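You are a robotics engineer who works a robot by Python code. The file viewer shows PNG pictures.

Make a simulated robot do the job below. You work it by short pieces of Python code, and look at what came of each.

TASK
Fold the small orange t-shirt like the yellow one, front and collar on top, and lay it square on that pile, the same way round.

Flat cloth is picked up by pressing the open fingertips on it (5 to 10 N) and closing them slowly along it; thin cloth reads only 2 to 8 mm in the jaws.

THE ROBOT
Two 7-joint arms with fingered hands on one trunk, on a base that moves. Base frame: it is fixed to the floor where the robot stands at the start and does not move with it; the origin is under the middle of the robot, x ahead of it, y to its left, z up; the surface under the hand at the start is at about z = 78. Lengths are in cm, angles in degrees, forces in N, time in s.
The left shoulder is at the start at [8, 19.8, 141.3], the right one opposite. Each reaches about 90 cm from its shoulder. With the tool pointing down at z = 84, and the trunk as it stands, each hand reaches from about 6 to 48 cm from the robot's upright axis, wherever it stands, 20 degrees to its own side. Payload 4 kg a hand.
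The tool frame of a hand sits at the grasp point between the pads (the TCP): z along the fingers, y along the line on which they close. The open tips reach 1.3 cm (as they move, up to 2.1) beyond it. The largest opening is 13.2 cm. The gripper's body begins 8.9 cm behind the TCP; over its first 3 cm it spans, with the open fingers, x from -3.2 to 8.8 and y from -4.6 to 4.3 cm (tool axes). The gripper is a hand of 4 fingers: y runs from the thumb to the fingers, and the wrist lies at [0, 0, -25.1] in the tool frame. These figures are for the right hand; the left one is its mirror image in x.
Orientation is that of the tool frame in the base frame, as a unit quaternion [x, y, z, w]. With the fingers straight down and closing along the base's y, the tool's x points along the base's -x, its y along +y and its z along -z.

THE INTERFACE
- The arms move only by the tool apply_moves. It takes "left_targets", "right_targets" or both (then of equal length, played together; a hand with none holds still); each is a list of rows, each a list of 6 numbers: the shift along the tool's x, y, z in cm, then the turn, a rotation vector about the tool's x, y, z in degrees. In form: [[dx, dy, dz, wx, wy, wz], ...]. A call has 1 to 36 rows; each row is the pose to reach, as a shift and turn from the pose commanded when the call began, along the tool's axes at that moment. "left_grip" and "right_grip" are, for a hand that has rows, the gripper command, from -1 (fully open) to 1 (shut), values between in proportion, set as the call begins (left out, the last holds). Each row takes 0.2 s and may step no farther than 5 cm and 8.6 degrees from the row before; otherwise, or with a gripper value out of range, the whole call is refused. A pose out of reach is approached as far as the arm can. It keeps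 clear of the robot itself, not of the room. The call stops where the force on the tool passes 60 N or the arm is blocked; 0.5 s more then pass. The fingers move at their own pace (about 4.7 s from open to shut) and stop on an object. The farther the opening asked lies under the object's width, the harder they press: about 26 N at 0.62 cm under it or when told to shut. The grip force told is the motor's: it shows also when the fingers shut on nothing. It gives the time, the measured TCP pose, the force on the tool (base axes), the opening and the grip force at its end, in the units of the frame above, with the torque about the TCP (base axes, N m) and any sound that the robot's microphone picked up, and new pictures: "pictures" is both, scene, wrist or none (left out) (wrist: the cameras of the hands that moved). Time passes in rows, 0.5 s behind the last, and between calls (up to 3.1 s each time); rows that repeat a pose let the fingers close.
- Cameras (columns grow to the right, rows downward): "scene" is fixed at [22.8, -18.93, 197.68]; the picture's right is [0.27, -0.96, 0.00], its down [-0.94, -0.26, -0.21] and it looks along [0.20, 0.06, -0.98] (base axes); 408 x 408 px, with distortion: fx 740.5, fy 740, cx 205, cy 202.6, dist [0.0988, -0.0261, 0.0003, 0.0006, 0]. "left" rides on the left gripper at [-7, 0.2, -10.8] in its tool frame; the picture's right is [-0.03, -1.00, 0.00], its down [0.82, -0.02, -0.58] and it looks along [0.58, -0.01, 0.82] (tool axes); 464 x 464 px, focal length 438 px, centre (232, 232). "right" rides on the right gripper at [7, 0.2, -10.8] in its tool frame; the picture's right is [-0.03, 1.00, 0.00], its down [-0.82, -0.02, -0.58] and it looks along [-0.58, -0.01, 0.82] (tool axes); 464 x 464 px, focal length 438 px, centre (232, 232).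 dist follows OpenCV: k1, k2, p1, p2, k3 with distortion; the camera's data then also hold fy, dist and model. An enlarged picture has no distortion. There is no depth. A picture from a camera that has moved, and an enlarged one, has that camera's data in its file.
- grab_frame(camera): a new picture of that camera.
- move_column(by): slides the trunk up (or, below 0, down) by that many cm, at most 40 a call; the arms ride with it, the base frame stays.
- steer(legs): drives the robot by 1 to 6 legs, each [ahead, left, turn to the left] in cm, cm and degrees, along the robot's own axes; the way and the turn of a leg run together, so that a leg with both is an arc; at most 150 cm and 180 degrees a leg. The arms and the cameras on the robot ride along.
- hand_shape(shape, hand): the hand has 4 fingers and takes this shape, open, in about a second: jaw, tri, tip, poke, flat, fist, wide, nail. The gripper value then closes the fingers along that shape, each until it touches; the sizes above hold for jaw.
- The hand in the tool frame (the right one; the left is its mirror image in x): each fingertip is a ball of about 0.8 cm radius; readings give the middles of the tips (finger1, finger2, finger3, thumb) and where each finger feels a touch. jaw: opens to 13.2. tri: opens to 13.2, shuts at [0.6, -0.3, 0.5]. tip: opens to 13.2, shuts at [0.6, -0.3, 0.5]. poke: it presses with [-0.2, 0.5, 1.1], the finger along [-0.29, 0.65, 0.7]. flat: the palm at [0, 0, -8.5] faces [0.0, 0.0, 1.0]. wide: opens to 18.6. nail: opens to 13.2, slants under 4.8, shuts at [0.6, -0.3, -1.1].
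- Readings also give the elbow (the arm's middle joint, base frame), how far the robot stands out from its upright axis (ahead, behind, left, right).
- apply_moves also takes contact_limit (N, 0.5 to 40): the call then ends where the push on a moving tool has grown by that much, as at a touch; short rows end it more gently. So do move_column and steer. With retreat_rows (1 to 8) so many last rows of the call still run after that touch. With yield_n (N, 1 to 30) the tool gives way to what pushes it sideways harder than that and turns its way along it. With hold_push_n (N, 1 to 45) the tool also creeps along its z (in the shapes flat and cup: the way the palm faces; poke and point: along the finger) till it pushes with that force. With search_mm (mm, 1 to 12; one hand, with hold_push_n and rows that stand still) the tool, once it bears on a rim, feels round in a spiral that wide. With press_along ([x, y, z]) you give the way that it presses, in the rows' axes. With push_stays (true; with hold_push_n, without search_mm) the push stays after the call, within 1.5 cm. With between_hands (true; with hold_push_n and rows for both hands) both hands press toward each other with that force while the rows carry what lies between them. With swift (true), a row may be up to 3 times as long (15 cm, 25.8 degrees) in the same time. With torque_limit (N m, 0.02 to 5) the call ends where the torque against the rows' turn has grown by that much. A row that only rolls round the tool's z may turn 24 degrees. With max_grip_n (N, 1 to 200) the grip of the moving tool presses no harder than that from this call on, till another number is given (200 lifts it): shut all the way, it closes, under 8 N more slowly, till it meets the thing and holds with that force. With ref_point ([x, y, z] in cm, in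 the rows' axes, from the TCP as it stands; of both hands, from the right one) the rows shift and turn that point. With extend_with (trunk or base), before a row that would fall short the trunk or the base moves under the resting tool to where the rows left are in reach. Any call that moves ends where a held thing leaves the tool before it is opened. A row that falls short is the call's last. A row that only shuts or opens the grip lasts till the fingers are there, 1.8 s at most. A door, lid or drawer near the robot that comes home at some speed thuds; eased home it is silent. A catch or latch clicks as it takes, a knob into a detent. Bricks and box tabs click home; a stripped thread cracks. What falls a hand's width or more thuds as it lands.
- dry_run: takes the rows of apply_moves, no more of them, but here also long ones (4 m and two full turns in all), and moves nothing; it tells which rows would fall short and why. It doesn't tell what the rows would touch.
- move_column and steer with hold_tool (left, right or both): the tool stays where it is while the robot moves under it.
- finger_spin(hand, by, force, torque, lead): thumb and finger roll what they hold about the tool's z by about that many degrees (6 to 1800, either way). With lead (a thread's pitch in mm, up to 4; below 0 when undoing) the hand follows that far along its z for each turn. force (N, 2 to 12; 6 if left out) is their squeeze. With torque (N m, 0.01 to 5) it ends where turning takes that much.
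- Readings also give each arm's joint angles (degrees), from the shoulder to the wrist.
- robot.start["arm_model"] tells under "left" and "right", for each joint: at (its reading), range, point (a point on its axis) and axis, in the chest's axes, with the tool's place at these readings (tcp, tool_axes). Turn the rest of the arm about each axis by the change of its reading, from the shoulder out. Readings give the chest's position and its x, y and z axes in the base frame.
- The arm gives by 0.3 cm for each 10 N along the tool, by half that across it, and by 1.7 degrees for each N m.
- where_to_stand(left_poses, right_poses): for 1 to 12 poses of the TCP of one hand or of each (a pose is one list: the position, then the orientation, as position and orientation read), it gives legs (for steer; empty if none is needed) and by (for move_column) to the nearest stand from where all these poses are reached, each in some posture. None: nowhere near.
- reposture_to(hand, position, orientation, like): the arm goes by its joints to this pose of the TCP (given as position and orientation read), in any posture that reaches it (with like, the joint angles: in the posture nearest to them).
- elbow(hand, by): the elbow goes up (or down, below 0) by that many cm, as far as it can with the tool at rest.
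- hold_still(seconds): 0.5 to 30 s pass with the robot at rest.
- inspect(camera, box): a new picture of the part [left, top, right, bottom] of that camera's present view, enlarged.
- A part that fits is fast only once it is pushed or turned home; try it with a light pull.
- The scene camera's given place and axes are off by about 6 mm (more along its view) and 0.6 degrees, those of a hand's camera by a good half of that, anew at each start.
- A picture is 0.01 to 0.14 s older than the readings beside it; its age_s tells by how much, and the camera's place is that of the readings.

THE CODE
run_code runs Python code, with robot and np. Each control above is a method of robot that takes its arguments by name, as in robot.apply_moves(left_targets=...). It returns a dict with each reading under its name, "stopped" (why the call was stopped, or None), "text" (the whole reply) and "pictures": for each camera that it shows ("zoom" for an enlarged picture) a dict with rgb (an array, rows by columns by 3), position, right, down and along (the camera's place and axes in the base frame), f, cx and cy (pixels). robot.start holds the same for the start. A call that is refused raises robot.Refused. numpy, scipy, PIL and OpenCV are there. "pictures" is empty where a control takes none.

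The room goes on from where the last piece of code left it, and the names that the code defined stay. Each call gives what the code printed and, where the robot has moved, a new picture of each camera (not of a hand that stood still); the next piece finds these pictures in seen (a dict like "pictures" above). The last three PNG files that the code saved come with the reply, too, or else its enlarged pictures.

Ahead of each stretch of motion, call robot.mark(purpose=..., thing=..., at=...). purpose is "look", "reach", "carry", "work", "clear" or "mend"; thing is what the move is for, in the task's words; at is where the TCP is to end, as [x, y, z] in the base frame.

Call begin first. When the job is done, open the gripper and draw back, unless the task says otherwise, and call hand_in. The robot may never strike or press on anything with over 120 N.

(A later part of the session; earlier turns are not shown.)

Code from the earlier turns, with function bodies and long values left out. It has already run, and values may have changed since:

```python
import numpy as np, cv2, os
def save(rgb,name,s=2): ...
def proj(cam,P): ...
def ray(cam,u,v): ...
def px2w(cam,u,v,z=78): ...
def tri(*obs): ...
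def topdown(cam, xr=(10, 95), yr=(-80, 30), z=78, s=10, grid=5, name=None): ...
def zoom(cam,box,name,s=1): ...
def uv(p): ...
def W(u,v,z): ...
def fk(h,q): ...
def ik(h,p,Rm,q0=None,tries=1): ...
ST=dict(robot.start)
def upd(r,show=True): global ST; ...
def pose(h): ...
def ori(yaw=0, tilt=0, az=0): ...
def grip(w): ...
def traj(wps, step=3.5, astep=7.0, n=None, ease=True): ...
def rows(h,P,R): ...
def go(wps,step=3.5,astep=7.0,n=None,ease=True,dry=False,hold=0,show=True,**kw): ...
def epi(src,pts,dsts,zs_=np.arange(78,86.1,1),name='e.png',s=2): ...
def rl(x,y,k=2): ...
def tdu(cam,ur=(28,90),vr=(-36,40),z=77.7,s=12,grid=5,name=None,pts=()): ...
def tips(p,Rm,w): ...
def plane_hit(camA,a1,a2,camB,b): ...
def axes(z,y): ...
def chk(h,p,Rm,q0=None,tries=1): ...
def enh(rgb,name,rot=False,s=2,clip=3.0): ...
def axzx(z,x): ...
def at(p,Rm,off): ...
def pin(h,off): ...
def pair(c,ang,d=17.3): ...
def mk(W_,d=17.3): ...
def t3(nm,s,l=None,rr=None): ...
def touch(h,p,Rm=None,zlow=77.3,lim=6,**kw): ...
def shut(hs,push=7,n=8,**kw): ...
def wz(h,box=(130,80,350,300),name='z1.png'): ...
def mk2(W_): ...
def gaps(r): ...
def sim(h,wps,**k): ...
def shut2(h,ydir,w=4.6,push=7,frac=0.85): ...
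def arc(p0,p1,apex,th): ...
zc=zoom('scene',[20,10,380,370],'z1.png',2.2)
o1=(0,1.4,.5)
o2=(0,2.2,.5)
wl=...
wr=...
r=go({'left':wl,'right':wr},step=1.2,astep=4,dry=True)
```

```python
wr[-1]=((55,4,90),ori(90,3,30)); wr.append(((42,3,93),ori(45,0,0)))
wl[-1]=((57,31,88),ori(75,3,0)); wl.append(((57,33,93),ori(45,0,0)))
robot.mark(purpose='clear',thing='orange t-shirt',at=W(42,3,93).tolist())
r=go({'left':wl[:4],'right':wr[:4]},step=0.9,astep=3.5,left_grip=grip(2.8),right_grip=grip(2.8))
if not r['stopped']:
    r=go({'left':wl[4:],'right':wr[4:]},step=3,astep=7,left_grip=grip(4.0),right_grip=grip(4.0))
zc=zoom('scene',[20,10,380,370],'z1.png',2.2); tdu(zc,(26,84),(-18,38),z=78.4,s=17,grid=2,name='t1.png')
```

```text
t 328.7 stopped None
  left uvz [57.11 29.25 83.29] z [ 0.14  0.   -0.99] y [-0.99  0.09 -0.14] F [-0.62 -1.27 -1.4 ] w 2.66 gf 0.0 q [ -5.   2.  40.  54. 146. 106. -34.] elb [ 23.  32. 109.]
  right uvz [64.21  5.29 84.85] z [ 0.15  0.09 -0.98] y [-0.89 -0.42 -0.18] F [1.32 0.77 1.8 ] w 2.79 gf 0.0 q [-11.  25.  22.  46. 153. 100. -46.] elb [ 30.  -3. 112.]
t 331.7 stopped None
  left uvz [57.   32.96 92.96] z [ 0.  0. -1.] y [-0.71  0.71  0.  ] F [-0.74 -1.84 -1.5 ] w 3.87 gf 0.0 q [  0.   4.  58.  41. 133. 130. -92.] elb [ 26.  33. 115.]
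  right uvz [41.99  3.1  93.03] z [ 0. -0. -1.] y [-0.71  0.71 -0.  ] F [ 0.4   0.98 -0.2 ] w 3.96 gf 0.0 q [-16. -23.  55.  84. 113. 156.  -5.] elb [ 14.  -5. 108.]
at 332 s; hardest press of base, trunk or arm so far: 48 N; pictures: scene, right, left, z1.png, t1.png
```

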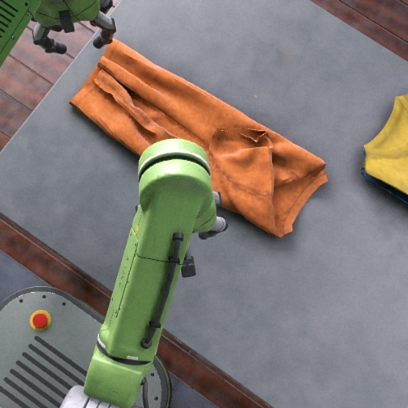

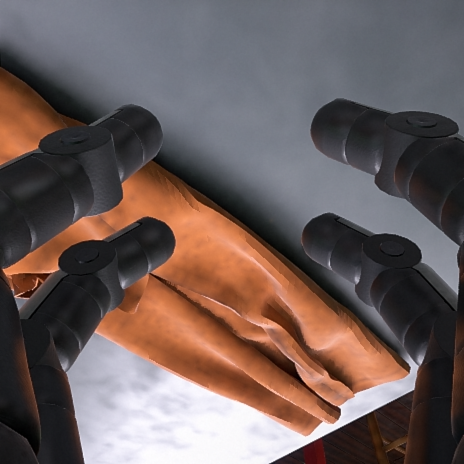

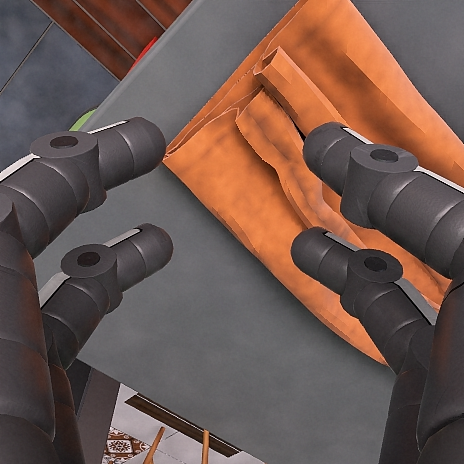

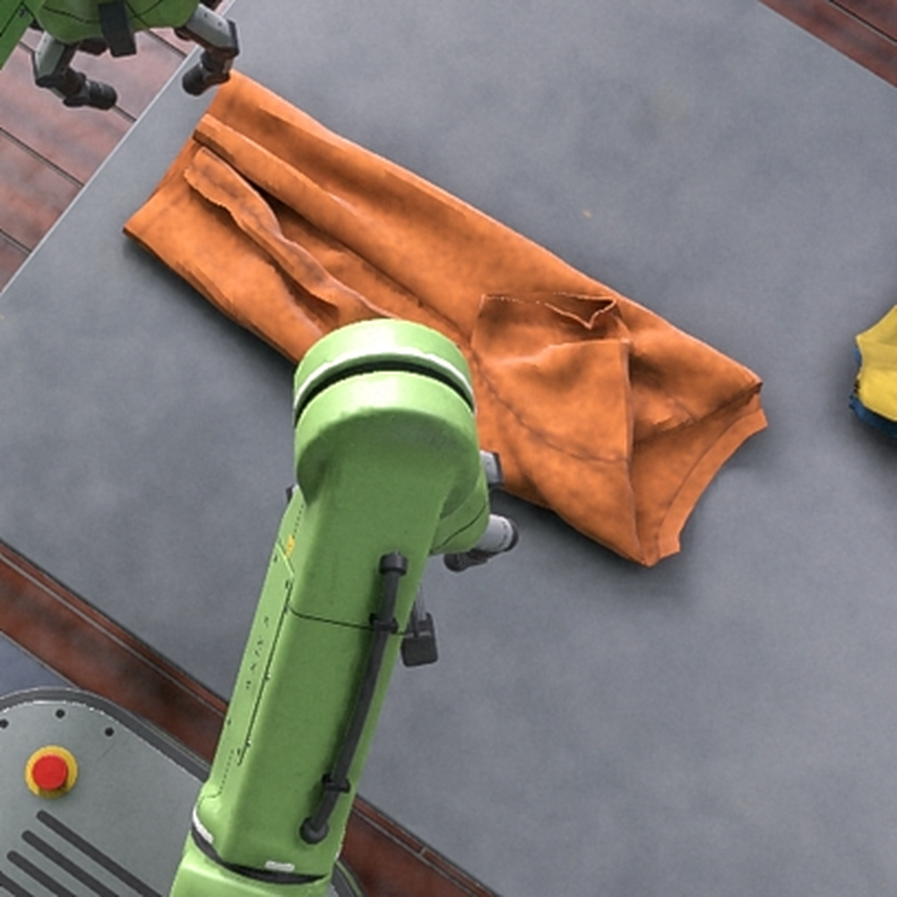

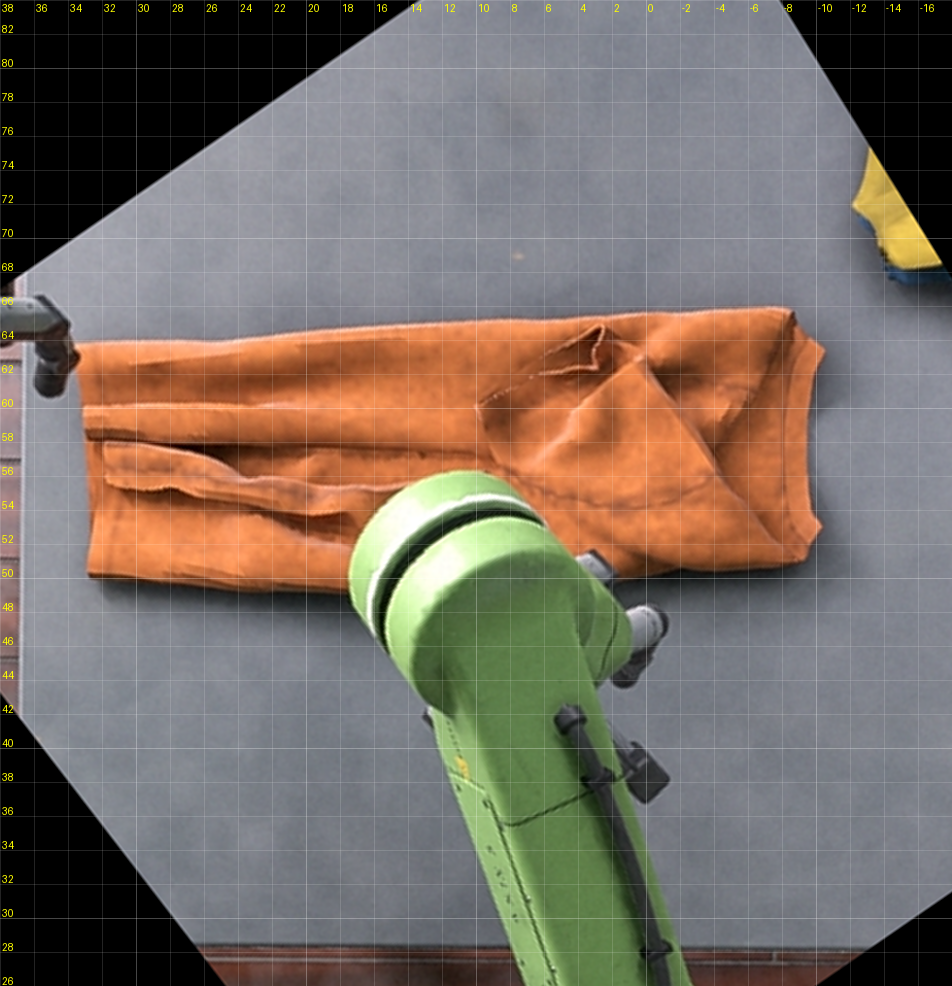

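```python
wl=[((57.2,28,86),ori(85,0,0)),((57.1,27,81.6),ori(90,0,0))]
wr=[((54,-1.5,87),ori(82,0,0)),((58.2,-2.6,81.9),ori(90,0,0))]
r=go({'left':wl,'right':wr},step=3,dry=True)
if 'every row' in r['text']:
    robot.mark(purpose='mend',thing='orange t-shirt',at=W(58.2,-2.6,80.2).tolist())
    r=go({'left':wl,'right':wr},step=3,left_grip=grip(6.2),right_grip=grip(6.6))
    zc=zoom('scene',[20,10,380,370],'z1.png',2.2)
    for h in ('left','right'):
        p,R=pose(h);print(h,[uv(p+R.apply(t)).round(1) for t in ST[h+'_fingertips']])
```

```text
10 rows: every row is in reach
left fingertips at the last pose, as now bent (base frame): [[60.7, 9.5, 81.1], [59.5, 6.1, 81.1], [64.8, 4.3, 81.1], [66.0, 7.7, 81.1]]
right fingertips at the last pose, as now bent (base frame): [[50.9, -22.2, 81.3], [52.0, -18.8, 81.3], [57.3, -20.6, 81.3], [56.2, -24.0, 81.4]]
t 334.2 stopped None
  left uvz [57.18 27.   81.64] z [-0. -0. -1.] y [-1. -0.  0.] F [ 0.11 -1.55 -2.3 ] w 6.12 gf 0.1 q [ -7.  13.  34.  44. 145. 110. -28.] elb [ 27.  31. 110.]
  right uvz [58.17 -2.61 81.87] z [-0. -0. -1.] y [-1.    0.01  0.  ] F [-0.32 -0.    1.3 ] w 6.6 gf 0.1 q [ -5.  16.  28.  47. 144. 111. -31.] elb [ 27.  -5. 110.]
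left [array([53.4, 28.8, 81.1]), array([53.3, 25.1, 81.1]), array([61. , 25.3, 81.1]), array([61.1, 28.9, 81.1])]
right [array([54.1, -4.4, 81.3]), array([54.1, -0.8, 81.4]), array([62.3, -0.9, 81.3]), array([62.2, -4.5, 81.4])]
at 334 s; hardest press of base, trunk or arm so far: 48 N; pictures: scene, right, left, z1.png
```

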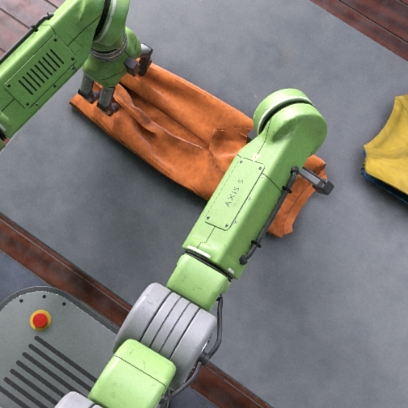

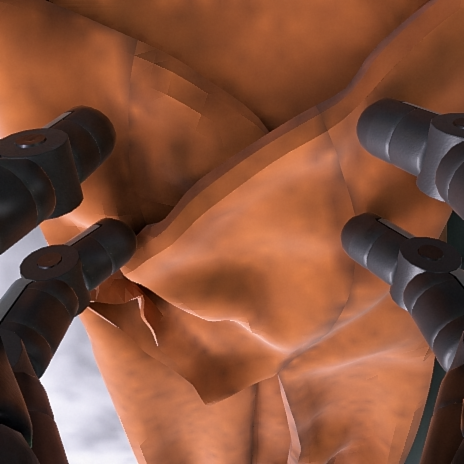

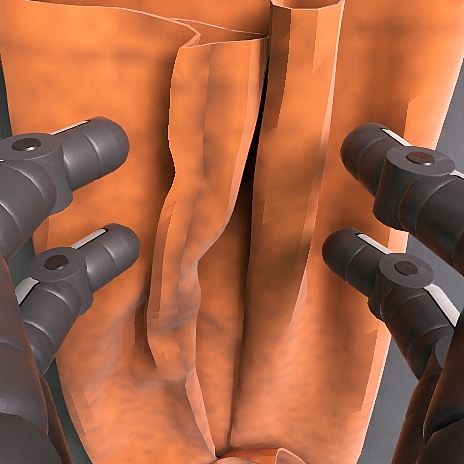

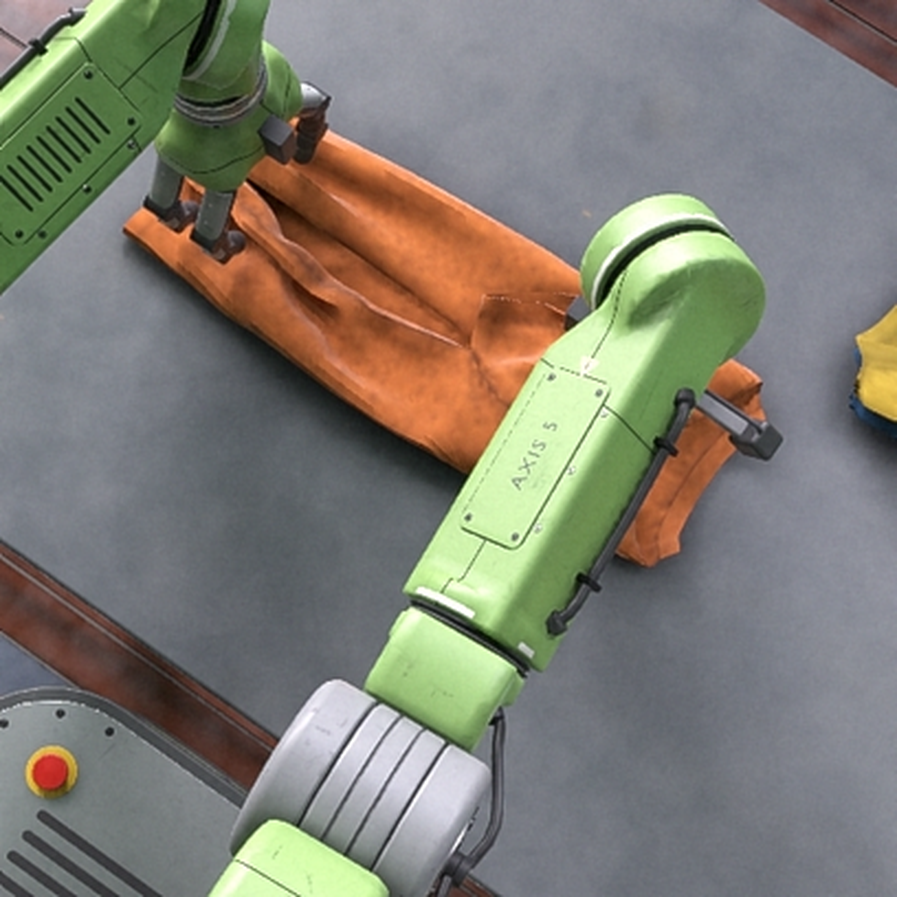

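```python
r=go({'left':[((57.1,27,80.4),None)],'right':[((58.1,-3.0,80.6),None)]},step=0.6,ease=False,hold=3,hold_push_n=4)
if not r['stopped']:
    n=7
    r=upd(robot.apply_moves(left_targets=[[0,0.7*min(1,(i+1)/6),0,0,0,0] for i in range(n)],right_targets=[[0,0.3*min(1,(i+1)/6),0,0,0,0] for i in range(n)],left_grip=grip(10.6),right_grip=grip(10.2),hold_push_n=4))
    zc=zoom('scene',[20,10,380,370],'z1.png',2.2); tdu(zc,(26,84),(-18,38),z=78.4,s=17,grid=2,name='t1.png')
```

```text
t 335.9 stopped None
  left uvz [57.11 26.99 79.8 ] z [-0. -0. -1.] y [-1. -0.  0.] F [-1.71  0.36  4.6 ] w 6.16 gf 0.1 q [ -7.  14.  30.  42. 147. 105. -26.] elb [ 27.  31. 110.]
  right uvz [58.05 -2.95 80.62] z [-0. -0. -1.] y [-1. -0.  0.] F [-0.04  0.73  1.7 ] w 6.6 gf 0.0 q [ -4.  17.  26.  46. 146. 108. -30.] elb [ 28.  -5. 110.]
t 337.8 stopped None
  left uvz [56.39 27.01 79.53] z [-0. -0. -1.] y [-1. -0.  0.] F [ 1.27 -0.94  1.6 ] w 2.9 gf 4.5 q [ -7.  12.  31.  44. 146. 106. -27.] elb [ 26.  31. 110.]
  right uvz [57.85 -2.99 80.24] z [-0.  0. -1.] y [-1. -0.  0.] F [-0.8  1.1  1.1] w 10.1 gf 0.0 q [ -4.  16.  26.  46. 146. 108. -30.] elb [ 27.  -5. 110.]
at 338 s; hardest press of base, trunk or arm so far: 48 N; pictures: scene, right, left, z1.png, t1.png
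```

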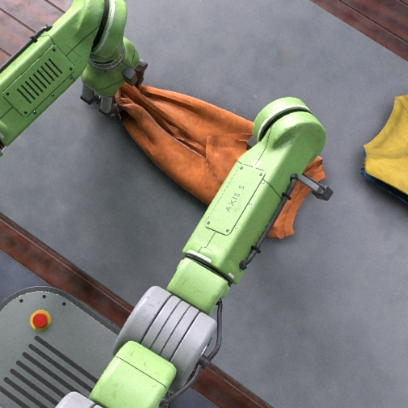

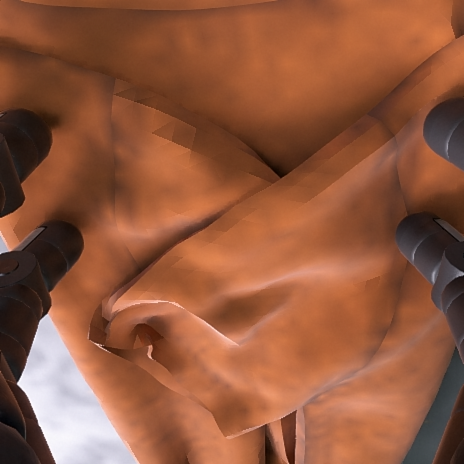

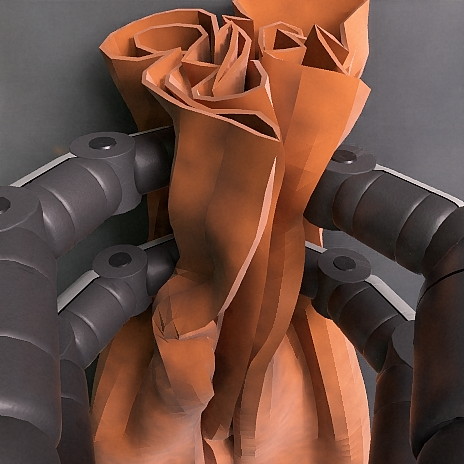

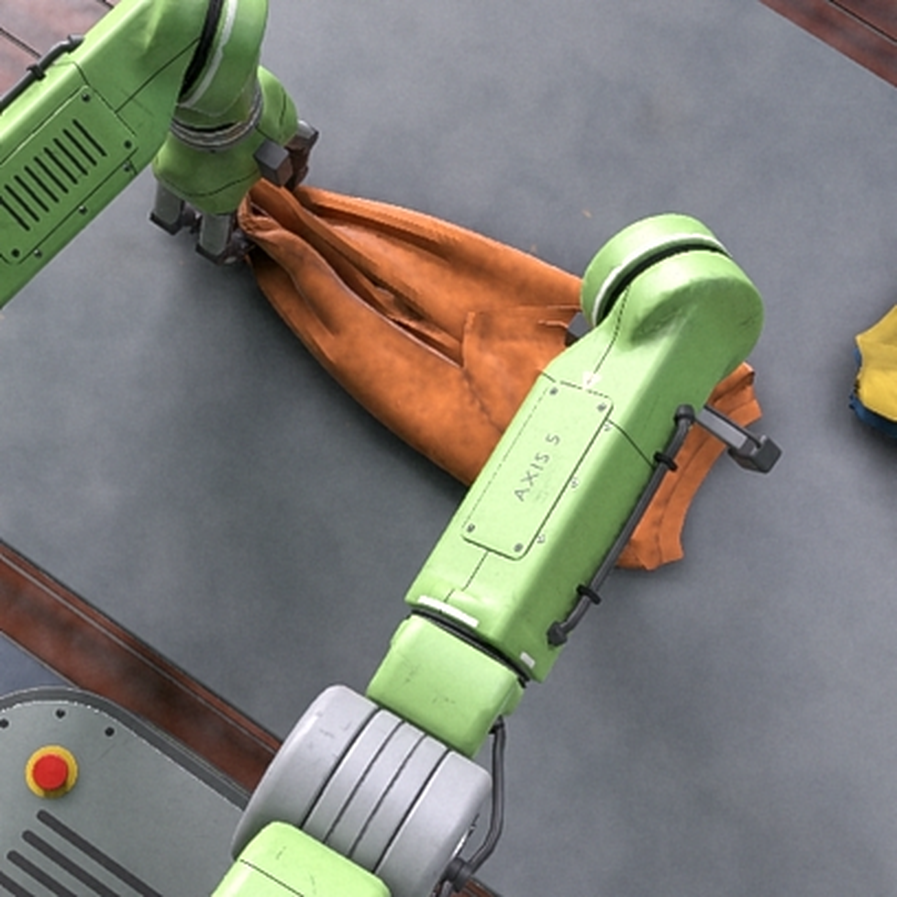

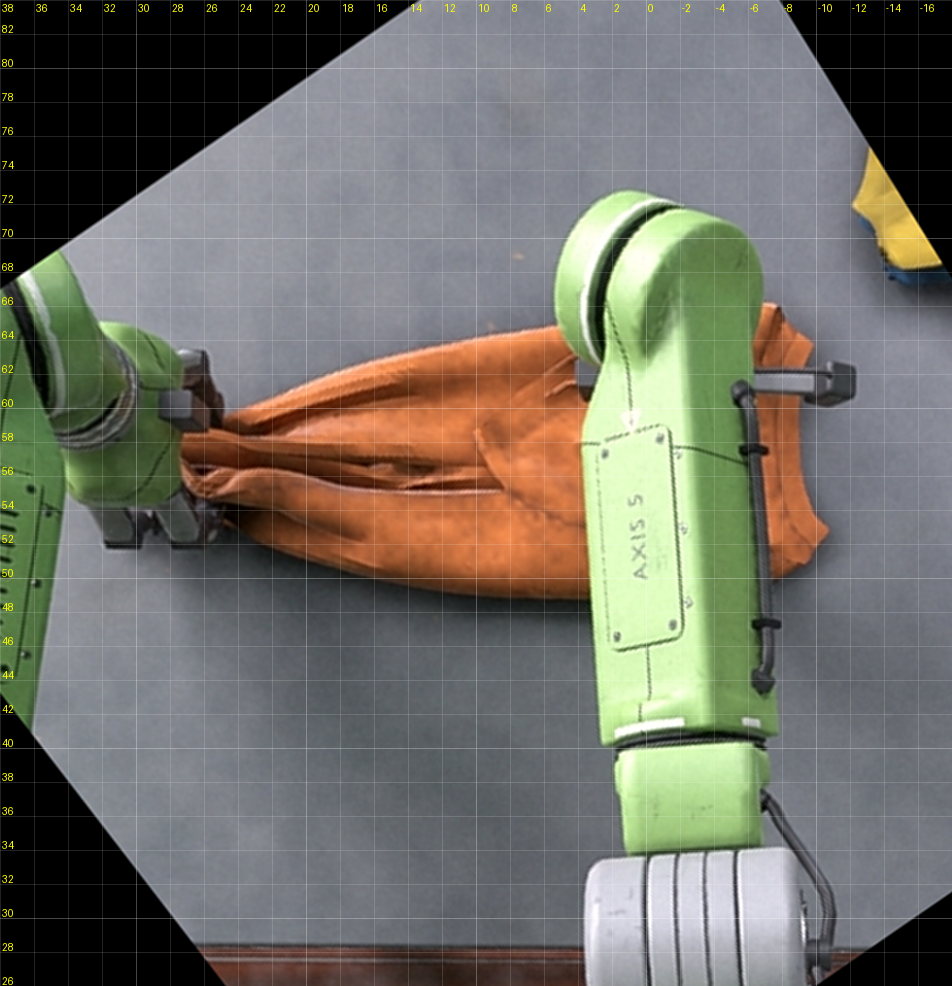

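```python
print(r['text'])
print(grip(10.6),grip(10.2))
wz('left',(60,0,420,360),'z2.png')
```

```text
t: 337.8
left_position: [62.11, 7.18, 79.53]
left_orientation: [-0.581, 0.814, 0.001, -0.002]
left_ft_force: [0.9, -1.3, 1.6]
left_moment: [0.11, -0.01, 0.2]
left_gripper_width: 2.9
left_finger_force: 4.5
left_shape: jaw
left_fingertips: [[-1.9, 1.53, 0.06], [1.75, 1.47, 0.11], [1.78, -1.48, 0.1], [-1.76, -1.63, 0.23]]
left_joint angles: [-7.0, 12.1, 31.4, 44.1, 146.5, 106.0, -26.7]
left_elbow: [34.6, 20.5, 109.7]
right_position: [53.73, -21.66, 80.24]
right_orientation: [-0.581, 0.814, 0.002, 0.0]
right_ft_force: [-0.4, 1.3, 1.1]
right_moment: [-0.01, 0.08, -0.03]
right_gripper_width: 10.1
right_finger_force: 0.0
right_shape: jaw
right_fingertips: [[1.82, 5.93, 0.56], [-1.84, 5.88, 0.57], [-1.78, -5.85, 0.55], [1.8, -5.91, 0.47]]
right_joint angles: [-4.2, 16.4, 26.2, 46.2, 145.6, 107.8, -30.1]
right_elbow: [24.0, -13.9, 109.8]
left joints allow a turn about the tool's z of: [150.0, -200.0]
right joints allow a turn about the tool's z of: [200.0, -140.0]
trunk travel left (down, up): [-76.9, 7.1]
robot x, y, heading: [4.56, 12.27, -18.6]
stands out: [65.0, 28.0, 28.0, 28.0]
chest position: [5.1, 11.94, 135.86]
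chest axes: [[0.9465, -0.3228, -0.0032], [0.3228, 0.9465, 0.0001], [0.003, -0.0011, 1.0]]
hardest press of base, trunk or arm so far: 48 N
stops so far: 2
-0.6060606060606062 -0.5454545454545454
at 338 s; hardest press of base, trunk or arm so far: 48 N; pictures: z2.png
```

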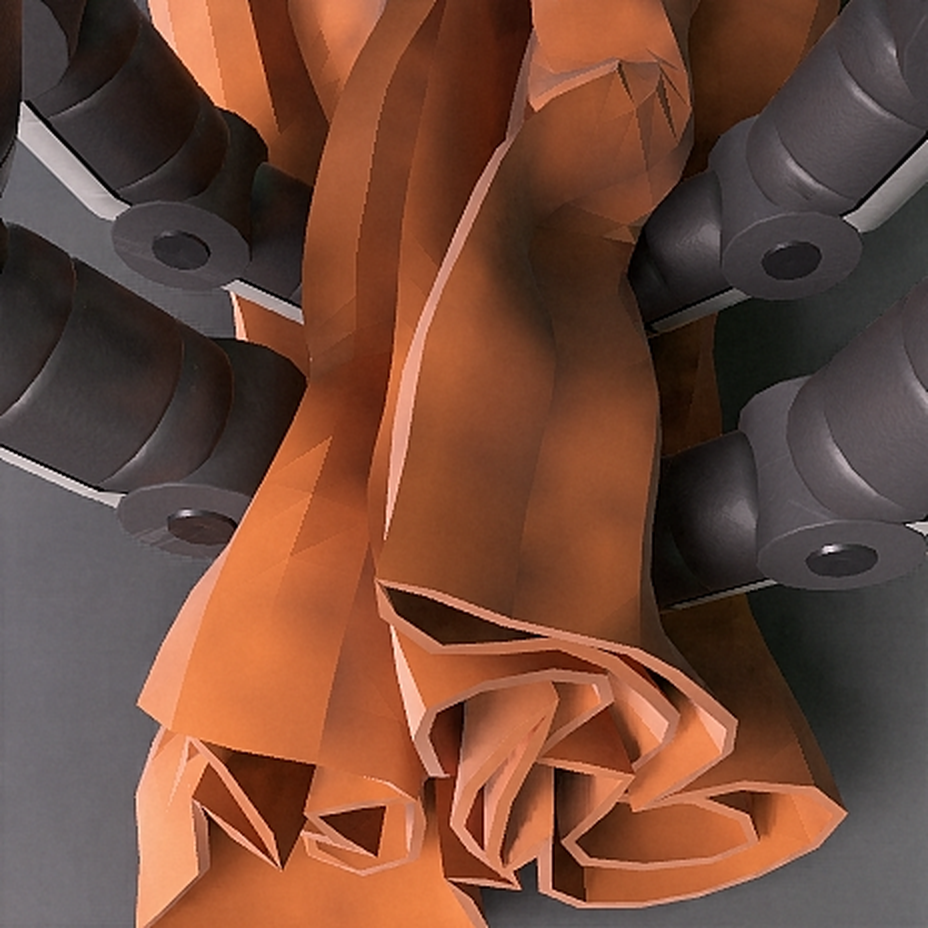

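```python
robot.mark(purpose='mend',thing='orange t-shirt',at=W(56.4,27,80.2).tolist())
rw=[[0,0,-0.1*min(i+1,6),0,0,0] for i in range(14)]
r=upd(robot.apply_moves(left_targets=rw,left_grip=grip(10.4)))
print(r['left_fingertips'],r.get('left_touch'))
zc=zoom('scene',[20,10,380,370],'z1.png',2.2)
```

```text
t 341.4 stopped None
  left uvz [56.33 27.01 80.14] z [-0. -0. -1.] y [-1. -0.  0.] F [-0.19 -0.07 -1.5 ] w 2.77 gf 1.1 q [ -7.  12.  32.  44. 146. 107. -27.] elb [ 26.  31. 110.]
  right uvz [57.8  -2.98 80.25] z [-0.  0. -1.] y [-1. -0.  0.] F [-0.57  0.12  1.1 ] w 10.1 gf 0.0 q [ -4.  16.  26.  46. 146. 108. -30.] elb [ 27.  -5. 110.]
[[-1.84, 2.1, 0.44], [1.8, 1.96, 0.35], [1.78, -2.13, 0.51], [-1.74, -2.12, 0.49]] None
at 341 s; hardest press of base, trunk or arm so far: 48 N; pictures: scene, left, z1.png
```

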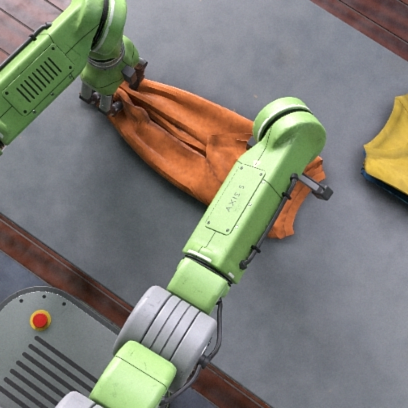

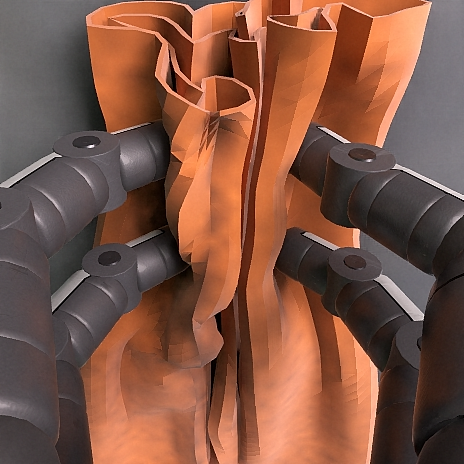

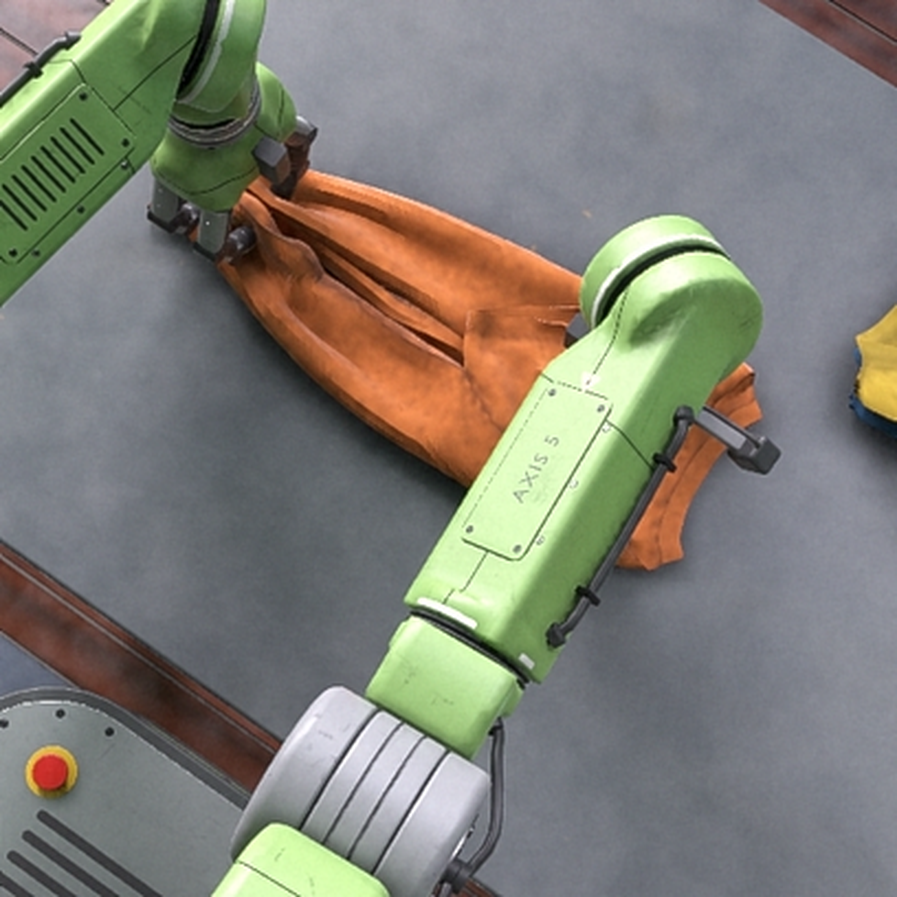

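```python
rw=[[0,0,0.17,0,0,0] for i in range(12)]
r=upd(robot.apply_moves(left_targets=rw,left_grip=grip(11.0)))
print(r['left_fingertips'],r.get('left_touch'))
zc=zoom('scene',[20,10,380,370],'z1.png',2.2)
```

```text
t 344.3 stopped None
  left uvz [56.29 27.03 79.97] z [-0. -0. -1.] y [-1. -0.  0.] F [-0.4  -0.98 -1.  ] w 7.28 gf 0.6 q [ -7.  12.  32.  44. 146. 107. -27.] elb [ 26.  31. 110.]
  right uvz [57.8  -2.98 80.25] z [-0.  0. -1.] y [-1. -0.  0.] F [-0.57  0.12  1.2 ] w 10.1 gf 0.1 q [ -4.  16.  26.  46. 146. 108. -30.] elb [ 27.  -5. 110.]
[[-1.8, 4.18, 0.48], [1.79, 4.36, 0.52], [1.71, -4.37, 0.56], [-1.71, -4.6, 0.51]] None
at 344 s; hardest press of base, trunk or arm so far: 48 N; pictures: scene, left, z1.png
```

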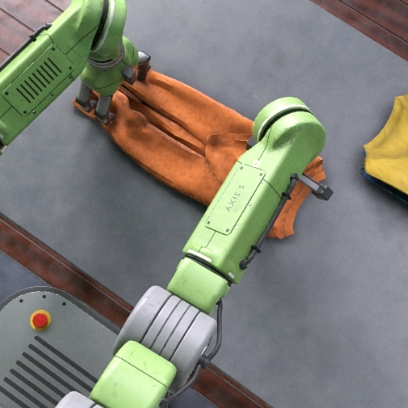

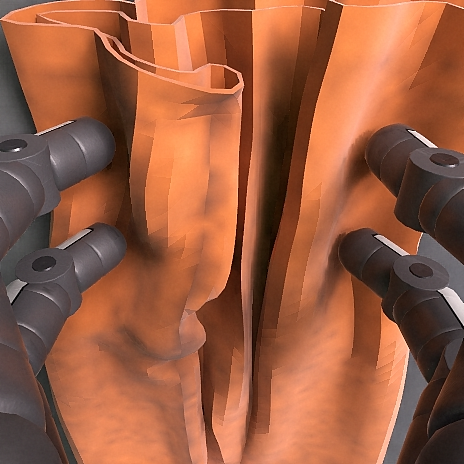

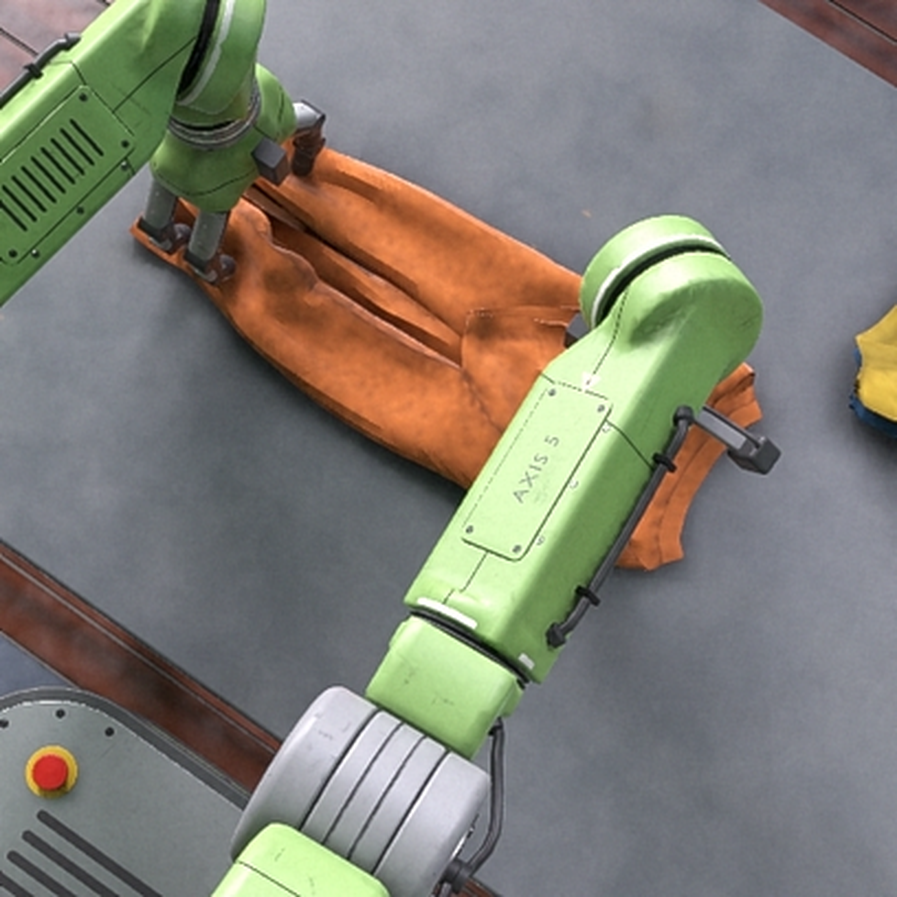

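```python
g=robot.grab_frame(camera='left');print({k:v for k,v in g.items() if k not in('pictures',)}.keys());print(g['text'][:600])
tdu(g['pictures']['left'],(44,70),(10,38),z=78.6,s=30,grid=2,name='t2.png')
zc=zoom('scene',[20,10,380,370],'z1.png',2.2); tdu(zc,(26,84),(-18,38),z=78.4,s=17,grid=2,name='t1.png')
```

```text
dict_keys(['stopped', 'text', 'taken'])
taken
at 344 s; hardest press of base, trunk or arm so far: 48 N; pictures: t2.png, z1.png, t1.png
```

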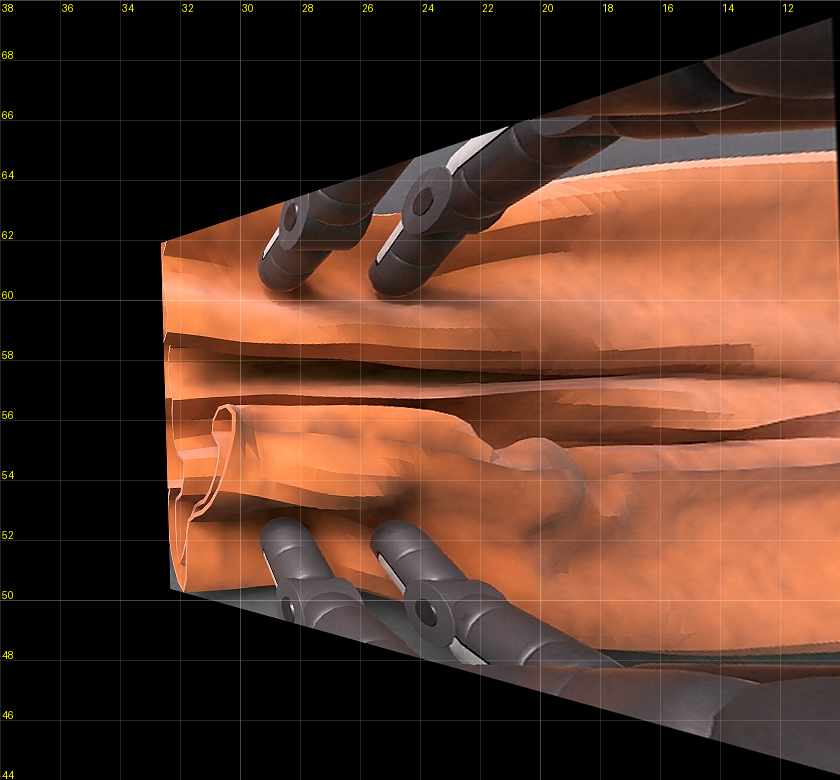

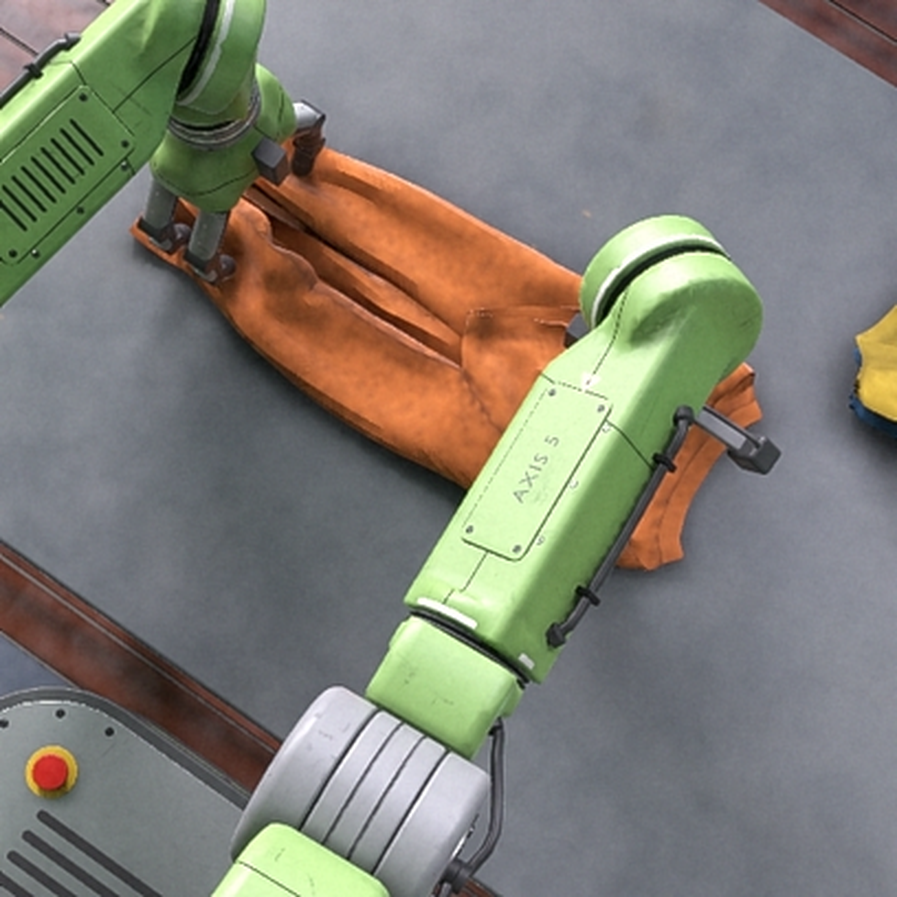

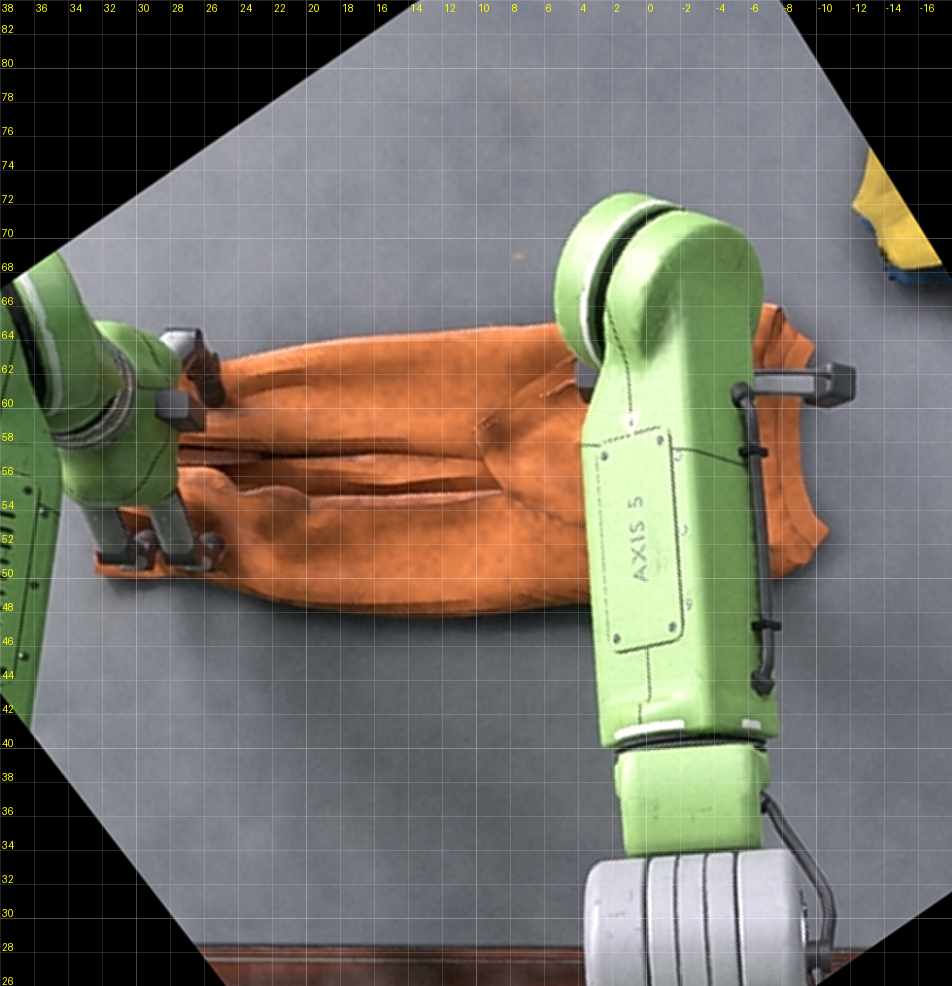

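```python
rl_=[[0,0,0,0,0,0]]*7+[[0,0,-z,0,0,0] for z in (0.8,2.5,5,7.5,9)]
rr_=[[0,0,0,0,0,0]]*7+[[0,0,-z,0,0,0] for z in (0.8,2.5,5,7.5,9)]
r=upd(robot.apply_moves(left_targets=rl_,right_targets=rr_,left_grip=-1))
print(r['left_fingertips'],r.get('left_touch'))
zc=zoom('scene',[20,10,380,370],'z1.png',2.2); tdu(zc,(26,84),(-18,38),z=78.4,s=17,grid=2,name='t1.png')
```

```text
t 348.0 stopped None
  left uvz [56.4  26.99 88.92] z [-0. -0. -1.] y [-1. -0.  0.] F [-0.54  0.03 -1.7 ] w 13.2 gf 0.1 q [ -7.   6.  47.  48. 136. 126. -38.] elb [ 26.  31. 112.]
  right uvz [57.78 -3.07 89.26] z [-0.  0. -1.] y [-1. -0.  0.] F [ 1.47  1.25 -0.2 ] w 10.1 gf 0.0 q [ -4.  11.  41.  51. 135. 128. -41.] elb [ 27.  -5. 112.]
[[-1.83, 7.36, 0.49], [1.79, 7.45, 0.45], [1.81, -7.4, 0.51], [-1.84, -7.33, 0.48]] None
at 348 s; hardest press of base, trunk or arm so far: 48 N; pictures: scene, right, left, z1.png, t1.png
```

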